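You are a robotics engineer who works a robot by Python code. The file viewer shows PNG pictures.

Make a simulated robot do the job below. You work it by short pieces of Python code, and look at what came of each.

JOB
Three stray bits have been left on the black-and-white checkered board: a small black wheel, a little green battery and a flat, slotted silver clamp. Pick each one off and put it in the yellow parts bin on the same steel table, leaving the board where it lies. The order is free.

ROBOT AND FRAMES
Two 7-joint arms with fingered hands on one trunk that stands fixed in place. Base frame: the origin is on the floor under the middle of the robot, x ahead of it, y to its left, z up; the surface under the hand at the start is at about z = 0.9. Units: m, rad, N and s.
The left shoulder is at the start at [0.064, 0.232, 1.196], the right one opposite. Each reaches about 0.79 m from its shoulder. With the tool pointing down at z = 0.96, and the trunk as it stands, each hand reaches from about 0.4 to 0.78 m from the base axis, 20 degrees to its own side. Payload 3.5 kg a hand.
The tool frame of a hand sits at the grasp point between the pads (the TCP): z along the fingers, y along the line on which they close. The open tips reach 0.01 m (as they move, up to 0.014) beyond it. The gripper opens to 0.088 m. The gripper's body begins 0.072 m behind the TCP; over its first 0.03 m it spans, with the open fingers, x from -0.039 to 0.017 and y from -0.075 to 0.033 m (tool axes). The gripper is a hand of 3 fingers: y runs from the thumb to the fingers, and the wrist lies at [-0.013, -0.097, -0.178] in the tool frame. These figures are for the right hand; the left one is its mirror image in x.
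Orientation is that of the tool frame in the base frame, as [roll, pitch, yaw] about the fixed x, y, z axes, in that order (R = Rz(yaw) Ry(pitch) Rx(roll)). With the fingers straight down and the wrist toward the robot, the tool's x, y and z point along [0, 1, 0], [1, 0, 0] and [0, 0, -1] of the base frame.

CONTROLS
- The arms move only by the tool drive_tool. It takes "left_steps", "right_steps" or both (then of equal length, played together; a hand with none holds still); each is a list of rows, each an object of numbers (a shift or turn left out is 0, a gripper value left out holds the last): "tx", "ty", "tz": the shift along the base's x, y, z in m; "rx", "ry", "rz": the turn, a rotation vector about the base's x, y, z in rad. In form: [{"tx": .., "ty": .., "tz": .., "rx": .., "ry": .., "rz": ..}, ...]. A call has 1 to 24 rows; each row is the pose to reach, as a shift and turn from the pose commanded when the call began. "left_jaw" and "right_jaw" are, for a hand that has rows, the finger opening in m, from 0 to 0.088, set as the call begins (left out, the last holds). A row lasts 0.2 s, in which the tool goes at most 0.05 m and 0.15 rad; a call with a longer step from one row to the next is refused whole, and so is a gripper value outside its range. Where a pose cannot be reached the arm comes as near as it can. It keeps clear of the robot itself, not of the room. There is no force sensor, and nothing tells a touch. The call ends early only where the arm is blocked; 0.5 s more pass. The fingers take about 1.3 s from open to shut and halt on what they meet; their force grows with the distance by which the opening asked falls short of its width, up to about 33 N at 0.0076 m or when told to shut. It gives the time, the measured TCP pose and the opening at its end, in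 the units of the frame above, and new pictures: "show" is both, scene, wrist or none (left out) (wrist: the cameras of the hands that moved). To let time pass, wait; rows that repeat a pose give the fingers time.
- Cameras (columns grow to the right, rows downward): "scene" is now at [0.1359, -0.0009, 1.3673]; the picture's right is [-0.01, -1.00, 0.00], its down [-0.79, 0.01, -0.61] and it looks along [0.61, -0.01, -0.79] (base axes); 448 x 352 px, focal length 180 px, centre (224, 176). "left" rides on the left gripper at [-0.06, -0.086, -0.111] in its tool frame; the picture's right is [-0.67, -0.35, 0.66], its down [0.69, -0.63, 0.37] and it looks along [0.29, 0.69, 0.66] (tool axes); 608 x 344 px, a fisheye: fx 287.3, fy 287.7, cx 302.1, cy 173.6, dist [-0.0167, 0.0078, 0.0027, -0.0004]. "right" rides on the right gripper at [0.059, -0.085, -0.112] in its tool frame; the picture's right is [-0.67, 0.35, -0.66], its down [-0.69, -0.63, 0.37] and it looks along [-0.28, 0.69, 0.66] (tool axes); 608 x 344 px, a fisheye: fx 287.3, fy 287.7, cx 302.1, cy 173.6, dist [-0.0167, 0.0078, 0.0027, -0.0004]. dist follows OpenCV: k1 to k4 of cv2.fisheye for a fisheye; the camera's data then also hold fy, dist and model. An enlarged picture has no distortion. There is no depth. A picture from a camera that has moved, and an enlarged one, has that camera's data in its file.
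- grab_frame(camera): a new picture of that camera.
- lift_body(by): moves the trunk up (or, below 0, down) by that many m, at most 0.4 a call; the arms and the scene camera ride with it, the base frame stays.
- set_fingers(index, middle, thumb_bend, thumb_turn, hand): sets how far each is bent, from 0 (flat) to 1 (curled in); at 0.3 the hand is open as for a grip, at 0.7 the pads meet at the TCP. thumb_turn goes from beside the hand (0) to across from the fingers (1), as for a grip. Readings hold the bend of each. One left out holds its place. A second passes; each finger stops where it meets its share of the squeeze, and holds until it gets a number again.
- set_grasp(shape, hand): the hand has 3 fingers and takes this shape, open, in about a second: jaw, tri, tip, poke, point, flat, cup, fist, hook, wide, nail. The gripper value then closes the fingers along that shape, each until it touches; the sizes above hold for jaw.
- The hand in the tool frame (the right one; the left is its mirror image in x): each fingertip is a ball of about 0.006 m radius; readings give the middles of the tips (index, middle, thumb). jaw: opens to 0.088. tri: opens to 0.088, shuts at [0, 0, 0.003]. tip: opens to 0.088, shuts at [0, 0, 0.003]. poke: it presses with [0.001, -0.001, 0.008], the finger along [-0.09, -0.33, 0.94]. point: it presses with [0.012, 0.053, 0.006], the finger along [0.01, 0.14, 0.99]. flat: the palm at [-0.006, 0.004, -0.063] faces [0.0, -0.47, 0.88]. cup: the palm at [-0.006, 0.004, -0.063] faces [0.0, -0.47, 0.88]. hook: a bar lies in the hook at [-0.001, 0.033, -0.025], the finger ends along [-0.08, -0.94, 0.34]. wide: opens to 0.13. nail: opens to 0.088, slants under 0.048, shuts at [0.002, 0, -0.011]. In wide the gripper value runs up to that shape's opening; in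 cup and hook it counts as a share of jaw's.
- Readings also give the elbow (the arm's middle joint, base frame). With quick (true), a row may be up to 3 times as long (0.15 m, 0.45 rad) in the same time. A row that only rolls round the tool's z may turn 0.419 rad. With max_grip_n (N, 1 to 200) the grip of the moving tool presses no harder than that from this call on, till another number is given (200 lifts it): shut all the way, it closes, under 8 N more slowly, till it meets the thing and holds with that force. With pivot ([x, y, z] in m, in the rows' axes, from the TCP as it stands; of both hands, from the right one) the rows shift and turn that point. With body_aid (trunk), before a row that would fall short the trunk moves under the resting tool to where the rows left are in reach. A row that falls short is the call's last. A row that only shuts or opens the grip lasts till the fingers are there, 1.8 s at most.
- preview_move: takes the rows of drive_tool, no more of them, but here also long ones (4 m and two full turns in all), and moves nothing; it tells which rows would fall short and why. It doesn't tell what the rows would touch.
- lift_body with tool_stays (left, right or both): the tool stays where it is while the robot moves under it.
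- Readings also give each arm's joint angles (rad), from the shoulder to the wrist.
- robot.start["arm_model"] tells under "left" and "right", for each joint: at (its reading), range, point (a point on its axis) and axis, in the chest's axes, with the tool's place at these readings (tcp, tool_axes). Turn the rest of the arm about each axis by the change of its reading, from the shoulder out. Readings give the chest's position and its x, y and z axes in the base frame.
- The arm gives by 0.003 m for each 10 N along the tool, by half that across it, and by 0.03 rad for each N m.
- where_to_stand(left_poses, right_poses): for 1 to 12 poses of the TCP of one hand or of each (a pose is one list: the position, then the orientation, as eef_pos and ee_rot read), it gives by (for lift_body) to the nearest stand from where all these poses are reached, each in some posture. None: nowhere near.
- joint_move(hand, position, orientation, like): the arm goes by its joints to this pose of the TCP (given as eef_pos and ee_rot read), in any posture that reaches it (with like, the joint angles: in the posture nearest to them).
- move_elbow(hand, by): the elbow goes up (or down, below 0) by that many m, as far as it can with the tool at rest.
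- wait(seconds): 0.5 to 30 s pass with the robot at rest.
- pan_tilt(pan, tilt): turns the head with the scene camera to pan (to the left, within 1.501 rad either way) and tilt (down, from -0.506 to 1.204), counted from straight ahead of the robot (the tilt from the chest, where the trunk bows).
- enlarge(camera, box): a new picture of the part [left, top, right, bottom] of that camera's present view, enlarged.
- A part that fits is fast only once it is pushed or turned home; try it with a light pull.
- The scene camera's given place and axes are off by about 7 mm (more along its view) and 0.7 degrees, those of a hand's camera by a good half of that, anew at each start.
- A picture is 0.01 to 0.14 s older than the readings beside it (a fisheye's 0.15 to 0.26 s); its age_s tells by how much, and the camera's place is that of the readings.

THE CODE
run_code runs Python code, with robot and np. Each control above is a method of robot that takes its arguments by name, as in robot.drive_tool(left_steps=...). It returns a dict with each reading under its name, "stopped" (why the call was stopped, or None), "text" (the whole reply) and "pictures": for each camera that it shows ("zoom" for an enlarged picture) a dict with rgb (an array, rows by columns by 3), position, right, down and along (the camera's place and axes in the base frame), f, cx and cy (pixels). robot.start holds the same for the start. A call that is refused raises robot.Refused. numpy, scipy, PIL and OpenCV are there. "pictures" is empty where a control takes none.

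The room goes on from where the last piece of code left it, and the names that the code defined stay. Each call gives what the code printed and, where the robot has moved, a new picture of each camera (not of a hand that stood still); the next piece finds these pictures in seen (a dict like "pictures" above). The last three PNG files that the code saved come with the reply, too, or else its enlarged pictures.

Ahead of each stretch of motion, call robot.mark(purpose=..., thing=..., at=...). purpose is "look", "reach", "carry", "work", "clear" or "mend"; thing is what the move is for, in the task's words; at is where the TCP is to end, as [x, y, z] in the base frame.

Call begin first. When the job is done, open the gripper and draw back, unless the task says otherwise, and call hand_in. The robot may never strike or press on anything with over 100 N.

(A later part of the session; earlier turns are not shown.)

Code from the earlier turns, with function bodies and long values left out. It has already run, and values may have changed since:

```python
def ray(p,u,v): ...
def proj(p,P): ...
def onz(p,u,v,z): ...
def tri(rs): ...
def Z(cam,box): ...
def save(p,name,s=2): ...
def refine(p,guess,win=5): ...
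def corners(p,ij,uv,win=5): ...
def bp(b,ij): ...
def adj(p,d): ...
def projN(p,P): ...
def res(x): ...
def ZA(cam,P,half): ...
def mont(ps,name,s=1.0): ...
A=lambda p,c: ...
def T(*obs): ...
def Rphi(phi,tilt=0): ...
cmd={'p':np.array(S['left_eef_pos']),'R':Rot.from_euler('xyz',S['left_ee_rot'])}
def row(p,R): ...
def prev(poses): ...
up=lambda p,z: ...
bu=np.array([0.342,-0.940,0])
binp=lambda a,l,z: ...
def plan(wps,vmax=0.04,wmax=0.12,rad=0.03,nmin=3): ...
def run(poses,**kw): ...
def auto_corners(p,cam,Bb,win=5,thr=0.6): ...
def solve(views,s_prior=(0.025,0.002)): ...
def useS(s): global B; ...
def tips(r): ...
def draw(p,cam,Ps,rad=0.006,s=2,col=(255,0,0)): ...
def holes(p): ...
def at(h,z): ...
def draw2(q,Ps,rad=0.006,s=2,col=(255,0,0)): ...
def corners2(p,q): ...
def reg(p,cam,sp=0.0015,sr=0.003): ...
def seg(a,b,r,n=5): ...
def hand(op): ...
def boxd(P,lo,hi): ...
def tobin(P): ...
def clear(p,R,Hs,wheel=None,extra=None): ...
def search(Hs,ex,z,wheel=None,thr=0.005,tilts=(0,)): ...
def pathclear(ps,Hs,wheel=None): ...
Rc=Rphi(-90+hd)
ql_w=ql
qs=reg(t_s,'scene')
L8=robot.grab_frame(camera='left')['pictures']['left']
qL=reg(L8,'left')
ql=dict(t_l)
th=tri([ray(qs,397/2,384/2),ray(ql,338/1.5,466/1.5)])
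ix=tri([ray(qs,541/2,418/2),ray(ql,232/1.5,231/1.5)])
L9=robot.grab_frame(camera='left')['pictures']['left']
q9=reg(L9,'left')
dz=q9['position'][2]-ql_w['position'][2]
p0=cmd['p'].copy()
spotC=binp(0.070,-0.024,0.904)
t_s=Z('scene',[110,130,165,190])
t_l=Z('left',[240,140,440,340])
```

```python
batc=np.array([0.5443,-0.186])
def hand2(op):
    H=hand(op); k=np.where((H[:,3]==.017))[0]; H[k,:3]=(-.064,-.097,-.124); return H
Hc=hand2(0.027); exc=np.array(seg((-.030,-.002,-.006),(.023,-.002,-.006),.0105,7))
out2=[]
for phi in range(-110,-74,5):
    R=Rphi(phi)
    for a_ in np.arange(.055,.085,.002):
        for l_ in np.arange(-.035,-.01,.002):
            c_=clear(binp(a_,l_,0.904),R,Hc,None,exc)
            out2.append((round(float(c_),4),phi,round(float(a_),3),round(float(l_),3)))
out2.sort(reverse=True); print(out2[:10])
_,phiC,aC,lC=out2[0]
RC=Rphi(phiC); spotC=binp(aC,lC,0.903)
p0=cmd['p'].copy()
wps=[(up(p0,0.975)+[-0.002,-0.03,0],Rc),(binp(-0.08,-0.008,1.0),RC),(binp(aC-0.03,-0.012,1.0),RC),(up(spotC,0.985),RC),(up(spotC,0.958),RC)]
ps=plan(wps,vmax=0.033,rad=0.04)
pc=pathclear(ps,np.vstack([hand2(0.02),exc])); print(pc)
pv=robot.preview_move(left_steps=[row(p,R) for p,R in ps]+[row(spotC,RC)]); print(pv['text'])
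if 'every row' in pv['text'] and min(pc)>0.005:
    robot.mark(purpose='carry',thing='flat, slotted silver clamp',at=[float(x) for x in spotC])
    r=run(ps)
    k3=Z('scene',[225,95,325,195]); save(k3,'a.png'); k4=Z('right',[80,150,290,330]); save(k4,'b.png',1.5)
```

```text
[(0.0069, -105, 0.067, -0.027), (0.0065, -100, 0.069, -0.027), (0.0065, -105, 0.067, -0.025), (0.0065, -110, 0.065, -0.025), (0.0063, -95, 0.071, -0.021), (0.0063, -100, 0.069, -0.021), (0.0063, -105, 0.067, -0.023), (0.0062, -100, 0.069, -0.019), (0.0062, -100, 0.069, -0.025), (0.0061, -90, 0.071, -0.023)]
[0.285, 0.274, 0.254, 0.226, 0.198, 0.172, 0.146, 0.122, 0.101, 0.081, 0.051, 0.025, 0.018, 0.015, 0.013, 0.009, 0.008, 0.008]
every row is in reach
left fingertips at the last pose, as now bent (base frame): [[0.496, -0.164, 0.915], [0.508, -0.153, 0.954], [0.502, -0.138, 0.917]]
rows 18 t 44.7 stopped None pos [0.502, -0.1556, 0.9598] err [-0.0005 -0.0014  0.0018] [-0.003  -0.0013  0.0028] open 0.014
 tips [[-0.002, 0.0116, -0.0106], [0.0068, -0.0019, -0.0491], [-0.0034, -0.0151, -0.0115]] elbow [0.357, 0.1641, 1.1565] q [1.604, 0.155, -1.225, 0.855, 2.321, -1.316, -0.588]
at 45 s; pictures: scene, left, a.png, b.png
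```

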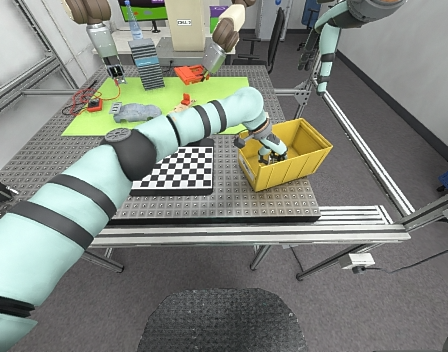

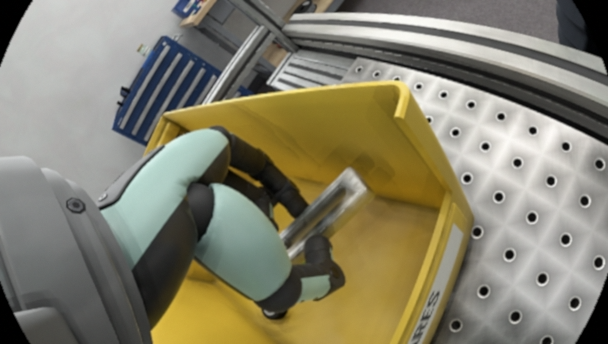

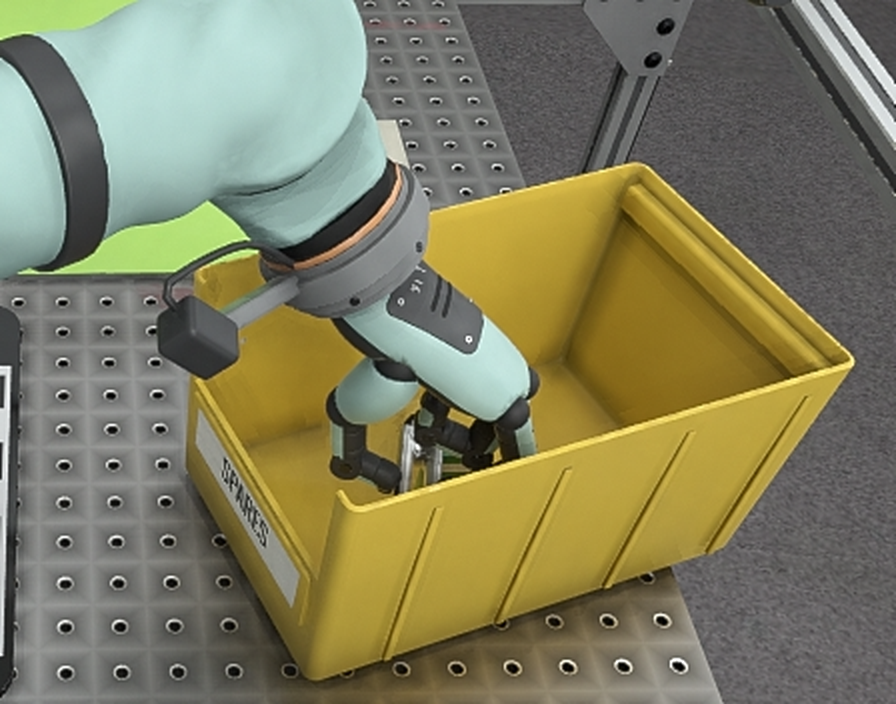

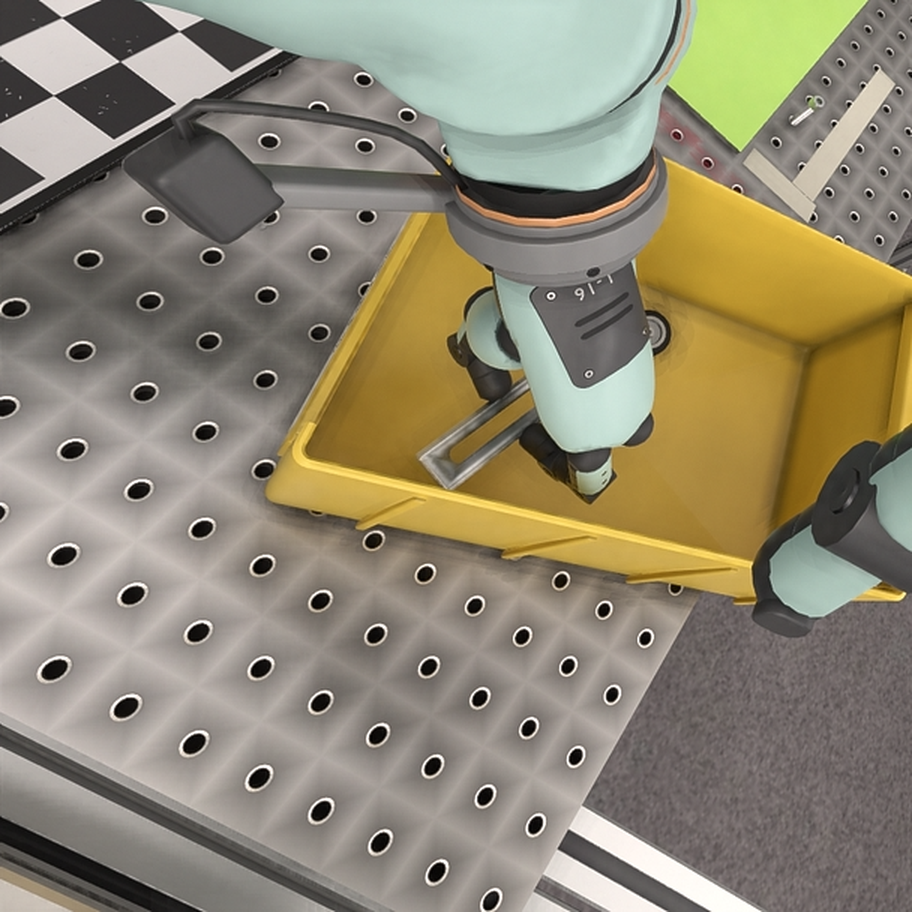

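```python
t_l=Z('left',[240,140,440,340])
n1=T((k4,'right',447/1.5,487/1.5),(t_l,'left',443/1.5,113/1.5)); n2=T((k4,'right',419/1.5,457/1.5),(t_l,'left',508/1.5,190/1.5))
print(n1,n2,tobin(np.array([n1[0],n2[0]])))
zc=(n1[0][2]+n2[0][2])/2
e1=onz(A(k4,'right'),526/1.5,379/1.5,zc); e2=onz(A(k4,'right'),535/1.5,412/1.5,zc)
dirc=(e1-n2[0]); dirc/=np.linalg.norm(dirc); print('heading',np.degrees(np.arctan2(dirc[1],dirc[0])))
f1=n1[0]+0.068*dirc; f2=n2[0]+0.068*dirc; print('far corners',f1,f2,'scene',onz(A(k3,'scene'),405/2,420/2,zc))
print('gap to battery',boxd(np.array([[*f1[:2],.92]]),(batc[0]-.0085,batc[1]-.0132,.9),(batc[0]+.0085,batc[1]+.0132,.951)))
save(t_l,'a.png',1.5)
```

```text
(array([ 0.4635, -0.1532,  0.9689]), [0.0014, 0.0014]) (array([ 0.4666, -0.1384,  0.9682]), [0.0012, 0.0012]) [[ 0.0528 -0.0634  0.9689]
 [ 0.0399 -0.0553  0.9682]]
heading -13.817020281307542
far corners [ 0.5295 -0.1695  0.9695] [ 0.5327 -0.1546  0.9687] scene [ 0.5356 -0.1539  0.9686]
gap to battery [0.0071]
at 45 s; pictures: a.png
```

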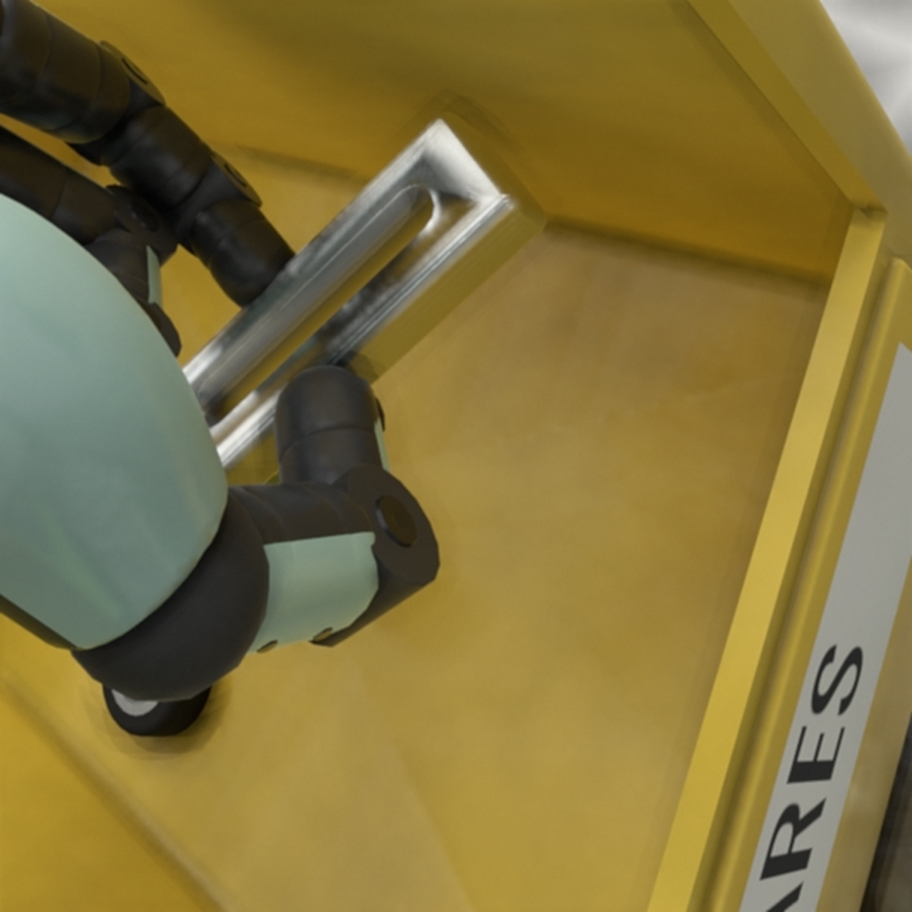

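```python
off=np.array(r['left_eef_pos'])-cmd['p']
spotC=binp(0.066,-0.0255,0.9015)
ps=plan([(up(spotC,0.942)-off*0.8,RC),(spotC-off*0.8,RC)],vmax=0.015,rad=0.01)
pv=robot.preview_move(left_steps=[row(p,R) for p,R in ps]); print(pv['text'],pathclear([(p+off*0.8,R) for p,R in ps],np.vstack([hand2(0.02),exc])))
if 'every row' in pv['text']:
    robot.mark(purpose='carry',thing='flat, slotted silver clamp',at=[float(x) for x in spotC])
    r=run(ps)
    if r['stopped'] is None and r['left_eef_pos'][2]<0.906:
        robot.mark(purpose='clear',thing='flat, slotted silver clamp',at=[float(x) for x in spotC])
        r=run([(cmd['p'],cmd['R'])],left_jaw=0.028)
    k3=Z('scene',[225,95,325,195]); save(k3,'a.png'); t_l=Z('left',[240,140,440,340]); save(t_l,'b.png',1.5); k4=Z('right',[80,150,290,330]); save(k4,'c.png',1.5)
```

```text
every row is in reach
left fingertips at the last pose, as now bent (base frame): [[0.498, -0.162, 0.912], [0.51, -0.15, 0.951], [0.504, -0.135, 0.914]] [0.008, 0.007, 0.007, 0.007, 0.007, 0.007, 0.007]
rows 7 t 47.3 stopped None pos [0.5026, -0.1505, 0.9011] err [-0.0014  0.0012  0.001 ] [-0.003  -0.0013  0.0028] open 0.0141
 tips [[-0.002, 0.0116, -0.0106], [0.0068, -0.0019, -0.0491], [-0.002, -0.0156, -0.0106]] elbow [0.3494, 0.1604, 1.1193] q [1.501, 0.106, -1.229, 0.789, 2.25, -1.264, -0.691]
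rows 1 t 48.8 stopped None pos [0.5026, -0.1502, 0.9013] err [-0.0014  0.0015  0.0012] [-0.003  -0.0013  0.0028] open 0.0274
 tips [[-0.001, 0.0197, -0.0099], [0.0071, -0.0026, -0.0402], [-0.0016, -0.0213, -0.0121]] elbow [0.3508, 0.1552, 1.1226] q [1.501, 0.108, -1.229, 0.791, 2.25, -1.264, -0.689]
at 49 s; pictures: scene, left, a.png, b.png, c.png
```

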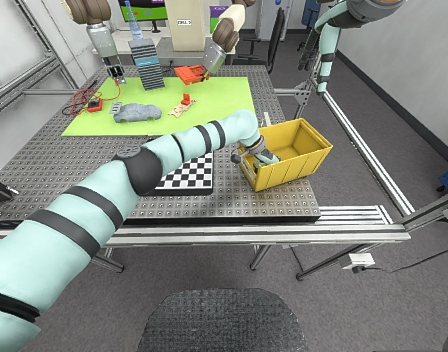

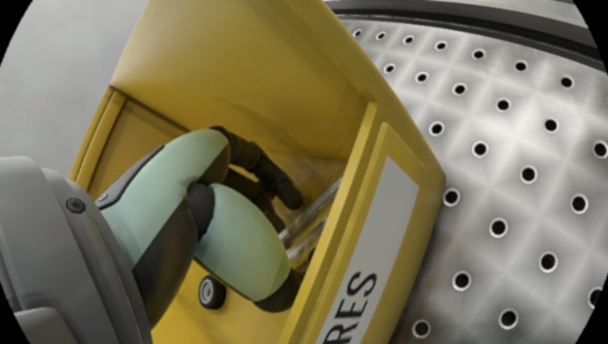

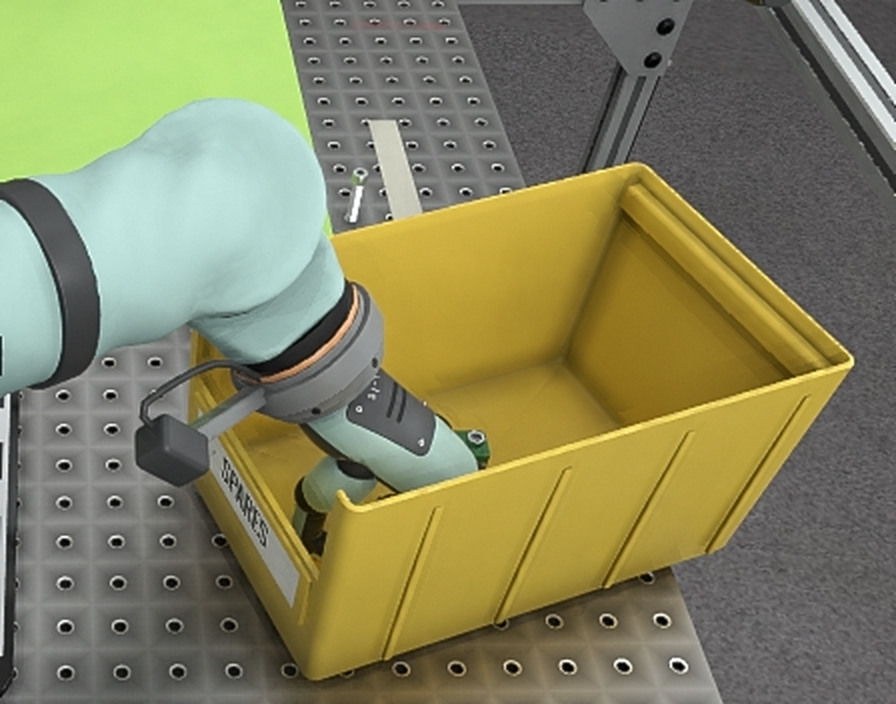

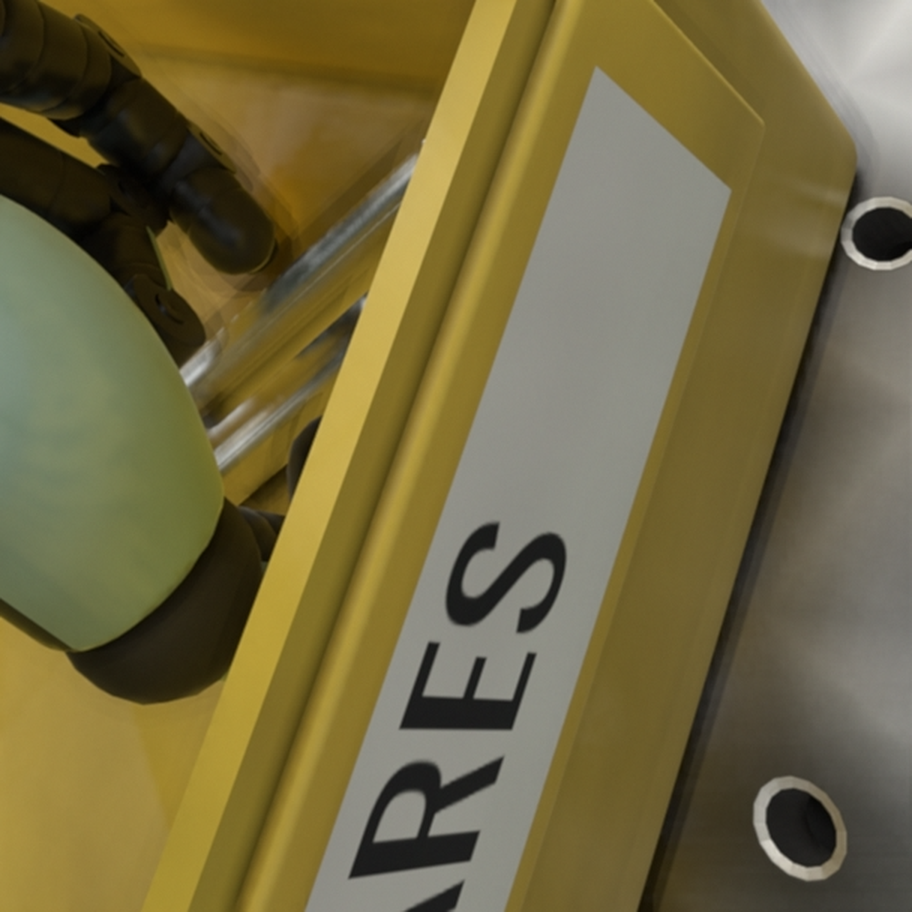

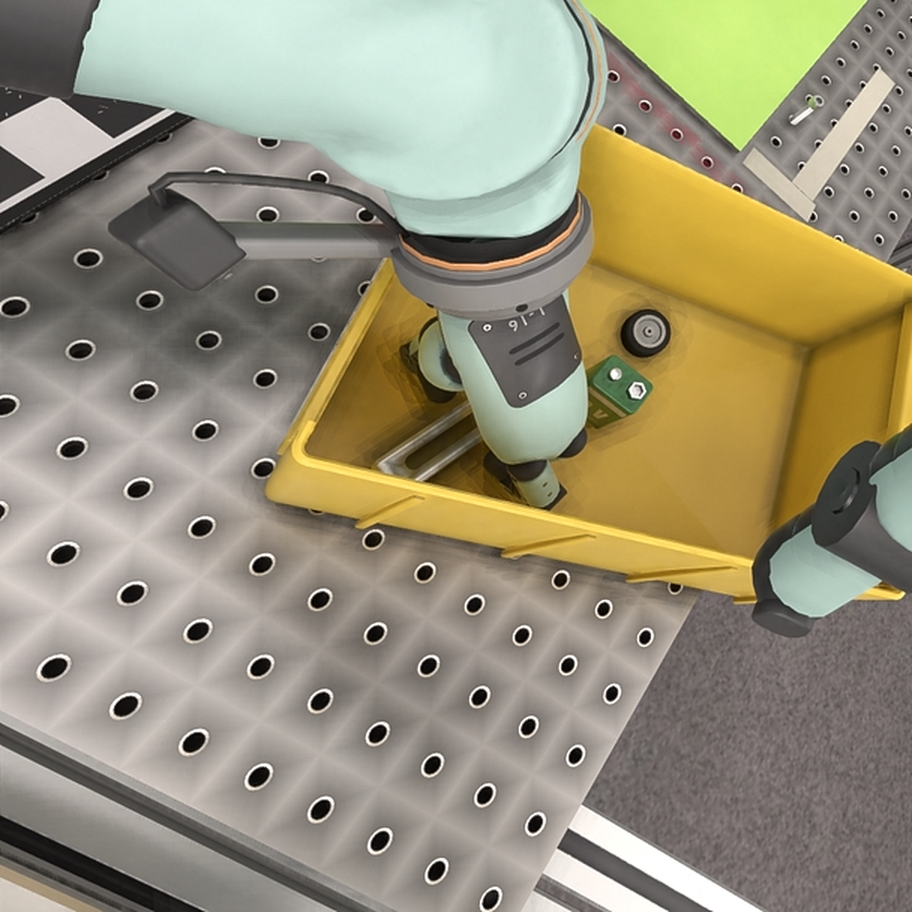

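```python
p0=cmd['p'].copy()
end=np.array([0.46,0.16,1.13])
robot.mark(purpose='clear',thing='flat, slotted silver clamp',at=[float(x) for x in end])
ps=[(p0+[0,0,0.005],RC)]+plan([(up(p0,1.0)+0.002*bu,RC),(binp(0.0,-0.005,1.05),RC)],vmax=0.04,rad=0.02)
pc=pathclear(ps,hand2(0.027)); print(pc)
if min(pc)>0.004:
    r=run(ps)
    if r['stopped'] is None:
        r=run(plan([(end,Rphi(-70))],vmax=0.045),left_jaw=0.088)
k3=Z('scene',[115,100,345,215]); save(k3,'a.png',2.5); k4=Z('right',[100,135,310,330]); save(k4,'b.png',1.5)
k5=Z('scene',[120,125,230,205]); save(k5,'c.png',2)
```

```text
[0.006, 0.006, 0.006, 0.009, 0.009, 0.018, 0.033, 0.044]
rows 8 t 50.8 stopped None pos [0.4989, -0.0842, 1.0512] err [-0.0014 -0.0005  0.0012] [-0.0033 -0.0022  0.0048] open 0.0275
 tips [[-0.001, 0.0197, -0.0099], [0.0071, -0.0026, -0.0402], [-0.0016, -0.0213, -0.0121]] elbow [0.3689, 0.2417, 1.204] q [1.672, 0.464, -1.182, 1.189, 2.436, -1.428, -0.422]
rows 9 t 53.7 stopped None pos [0.4595, 0.1601, 1.1317] err [-0.0005  0.0001  0.0017] [-0.0014 -0.0037 -0.0031] open 0.0839
 tips [[-0.0007, 0.0465, 0.0025], [0.0071, -0.0026, -0.0402], [0.0001, -0.0506, 0.0016]] elbow [0.2448, 0.4681, 1.2661] q [1.625, 1.358, -1.136, 1.897, 2.416, -1.285, 0.033]
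at 54 s; pictures: scene, left, a.png, b.png, c.png
```

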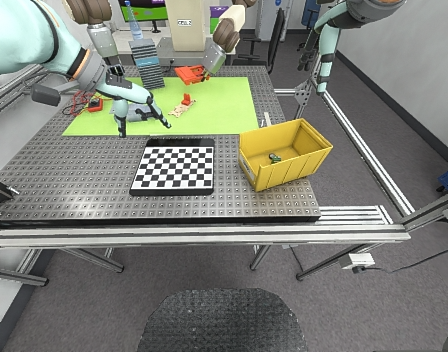

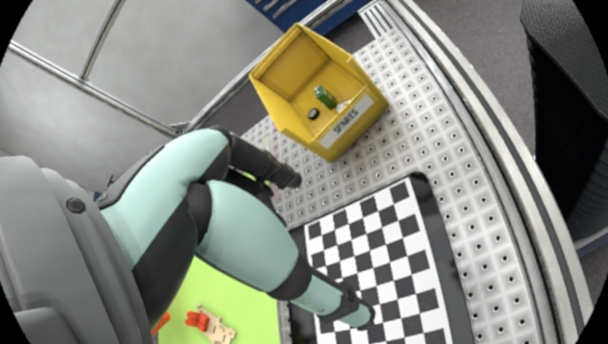

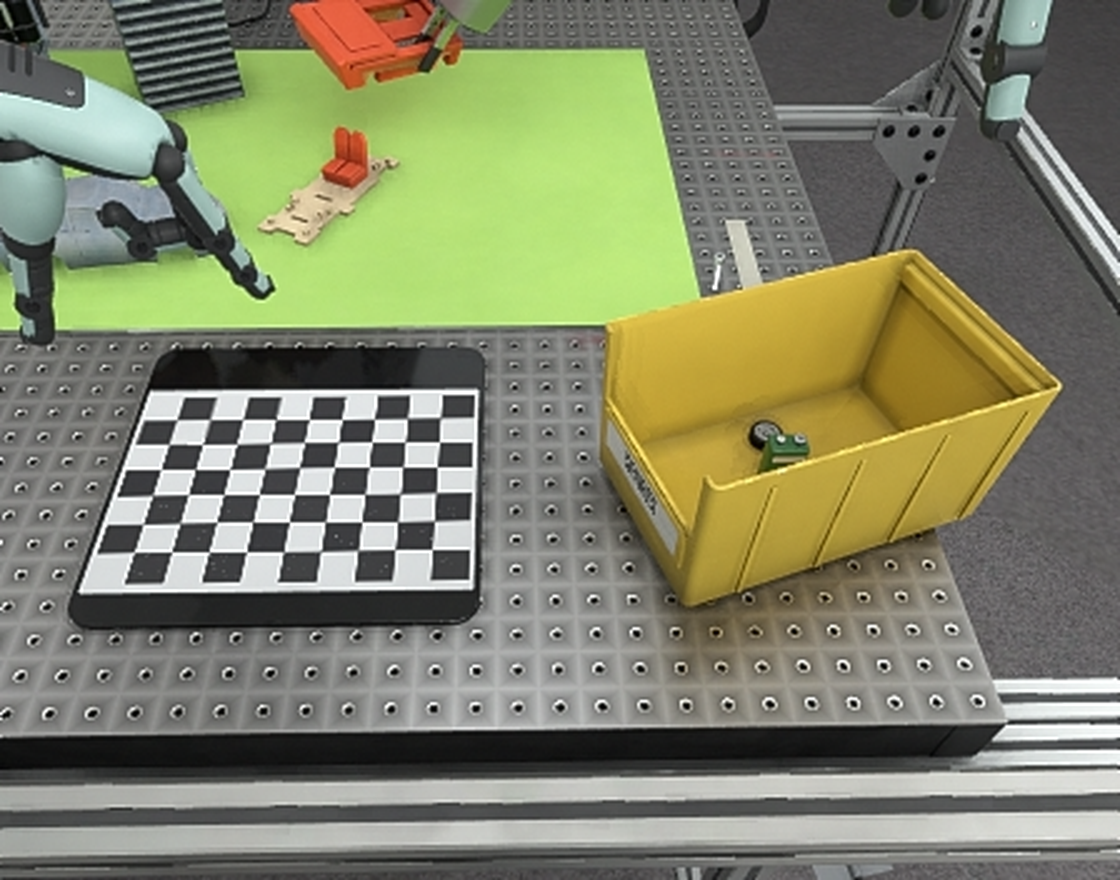

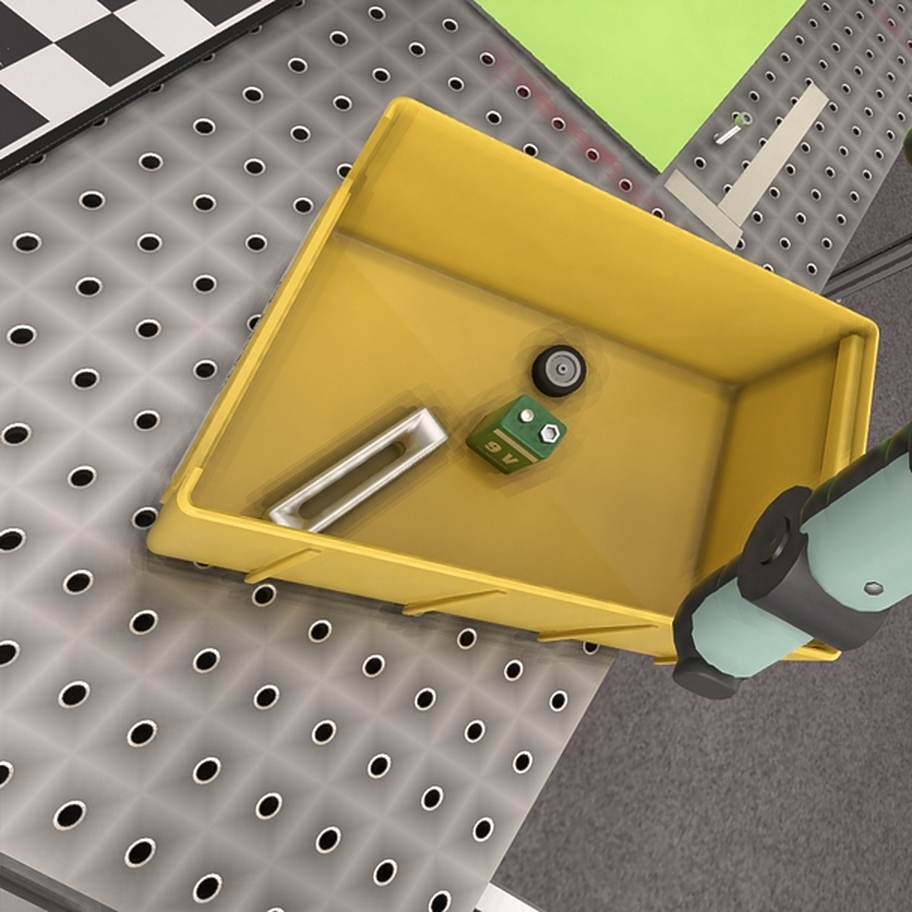

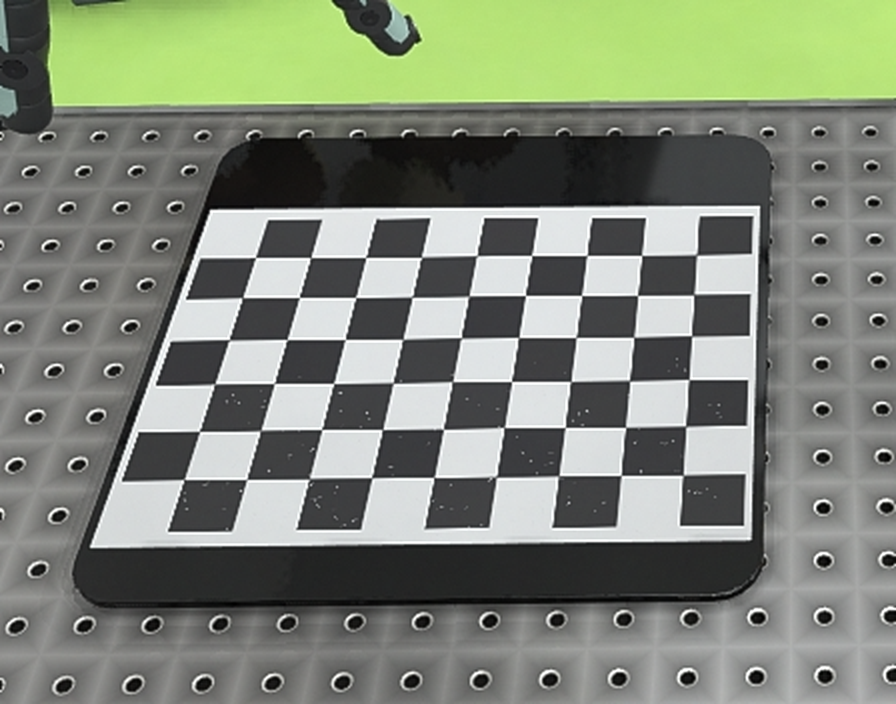

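Request:
hand_in()

```text
Handed in.
```

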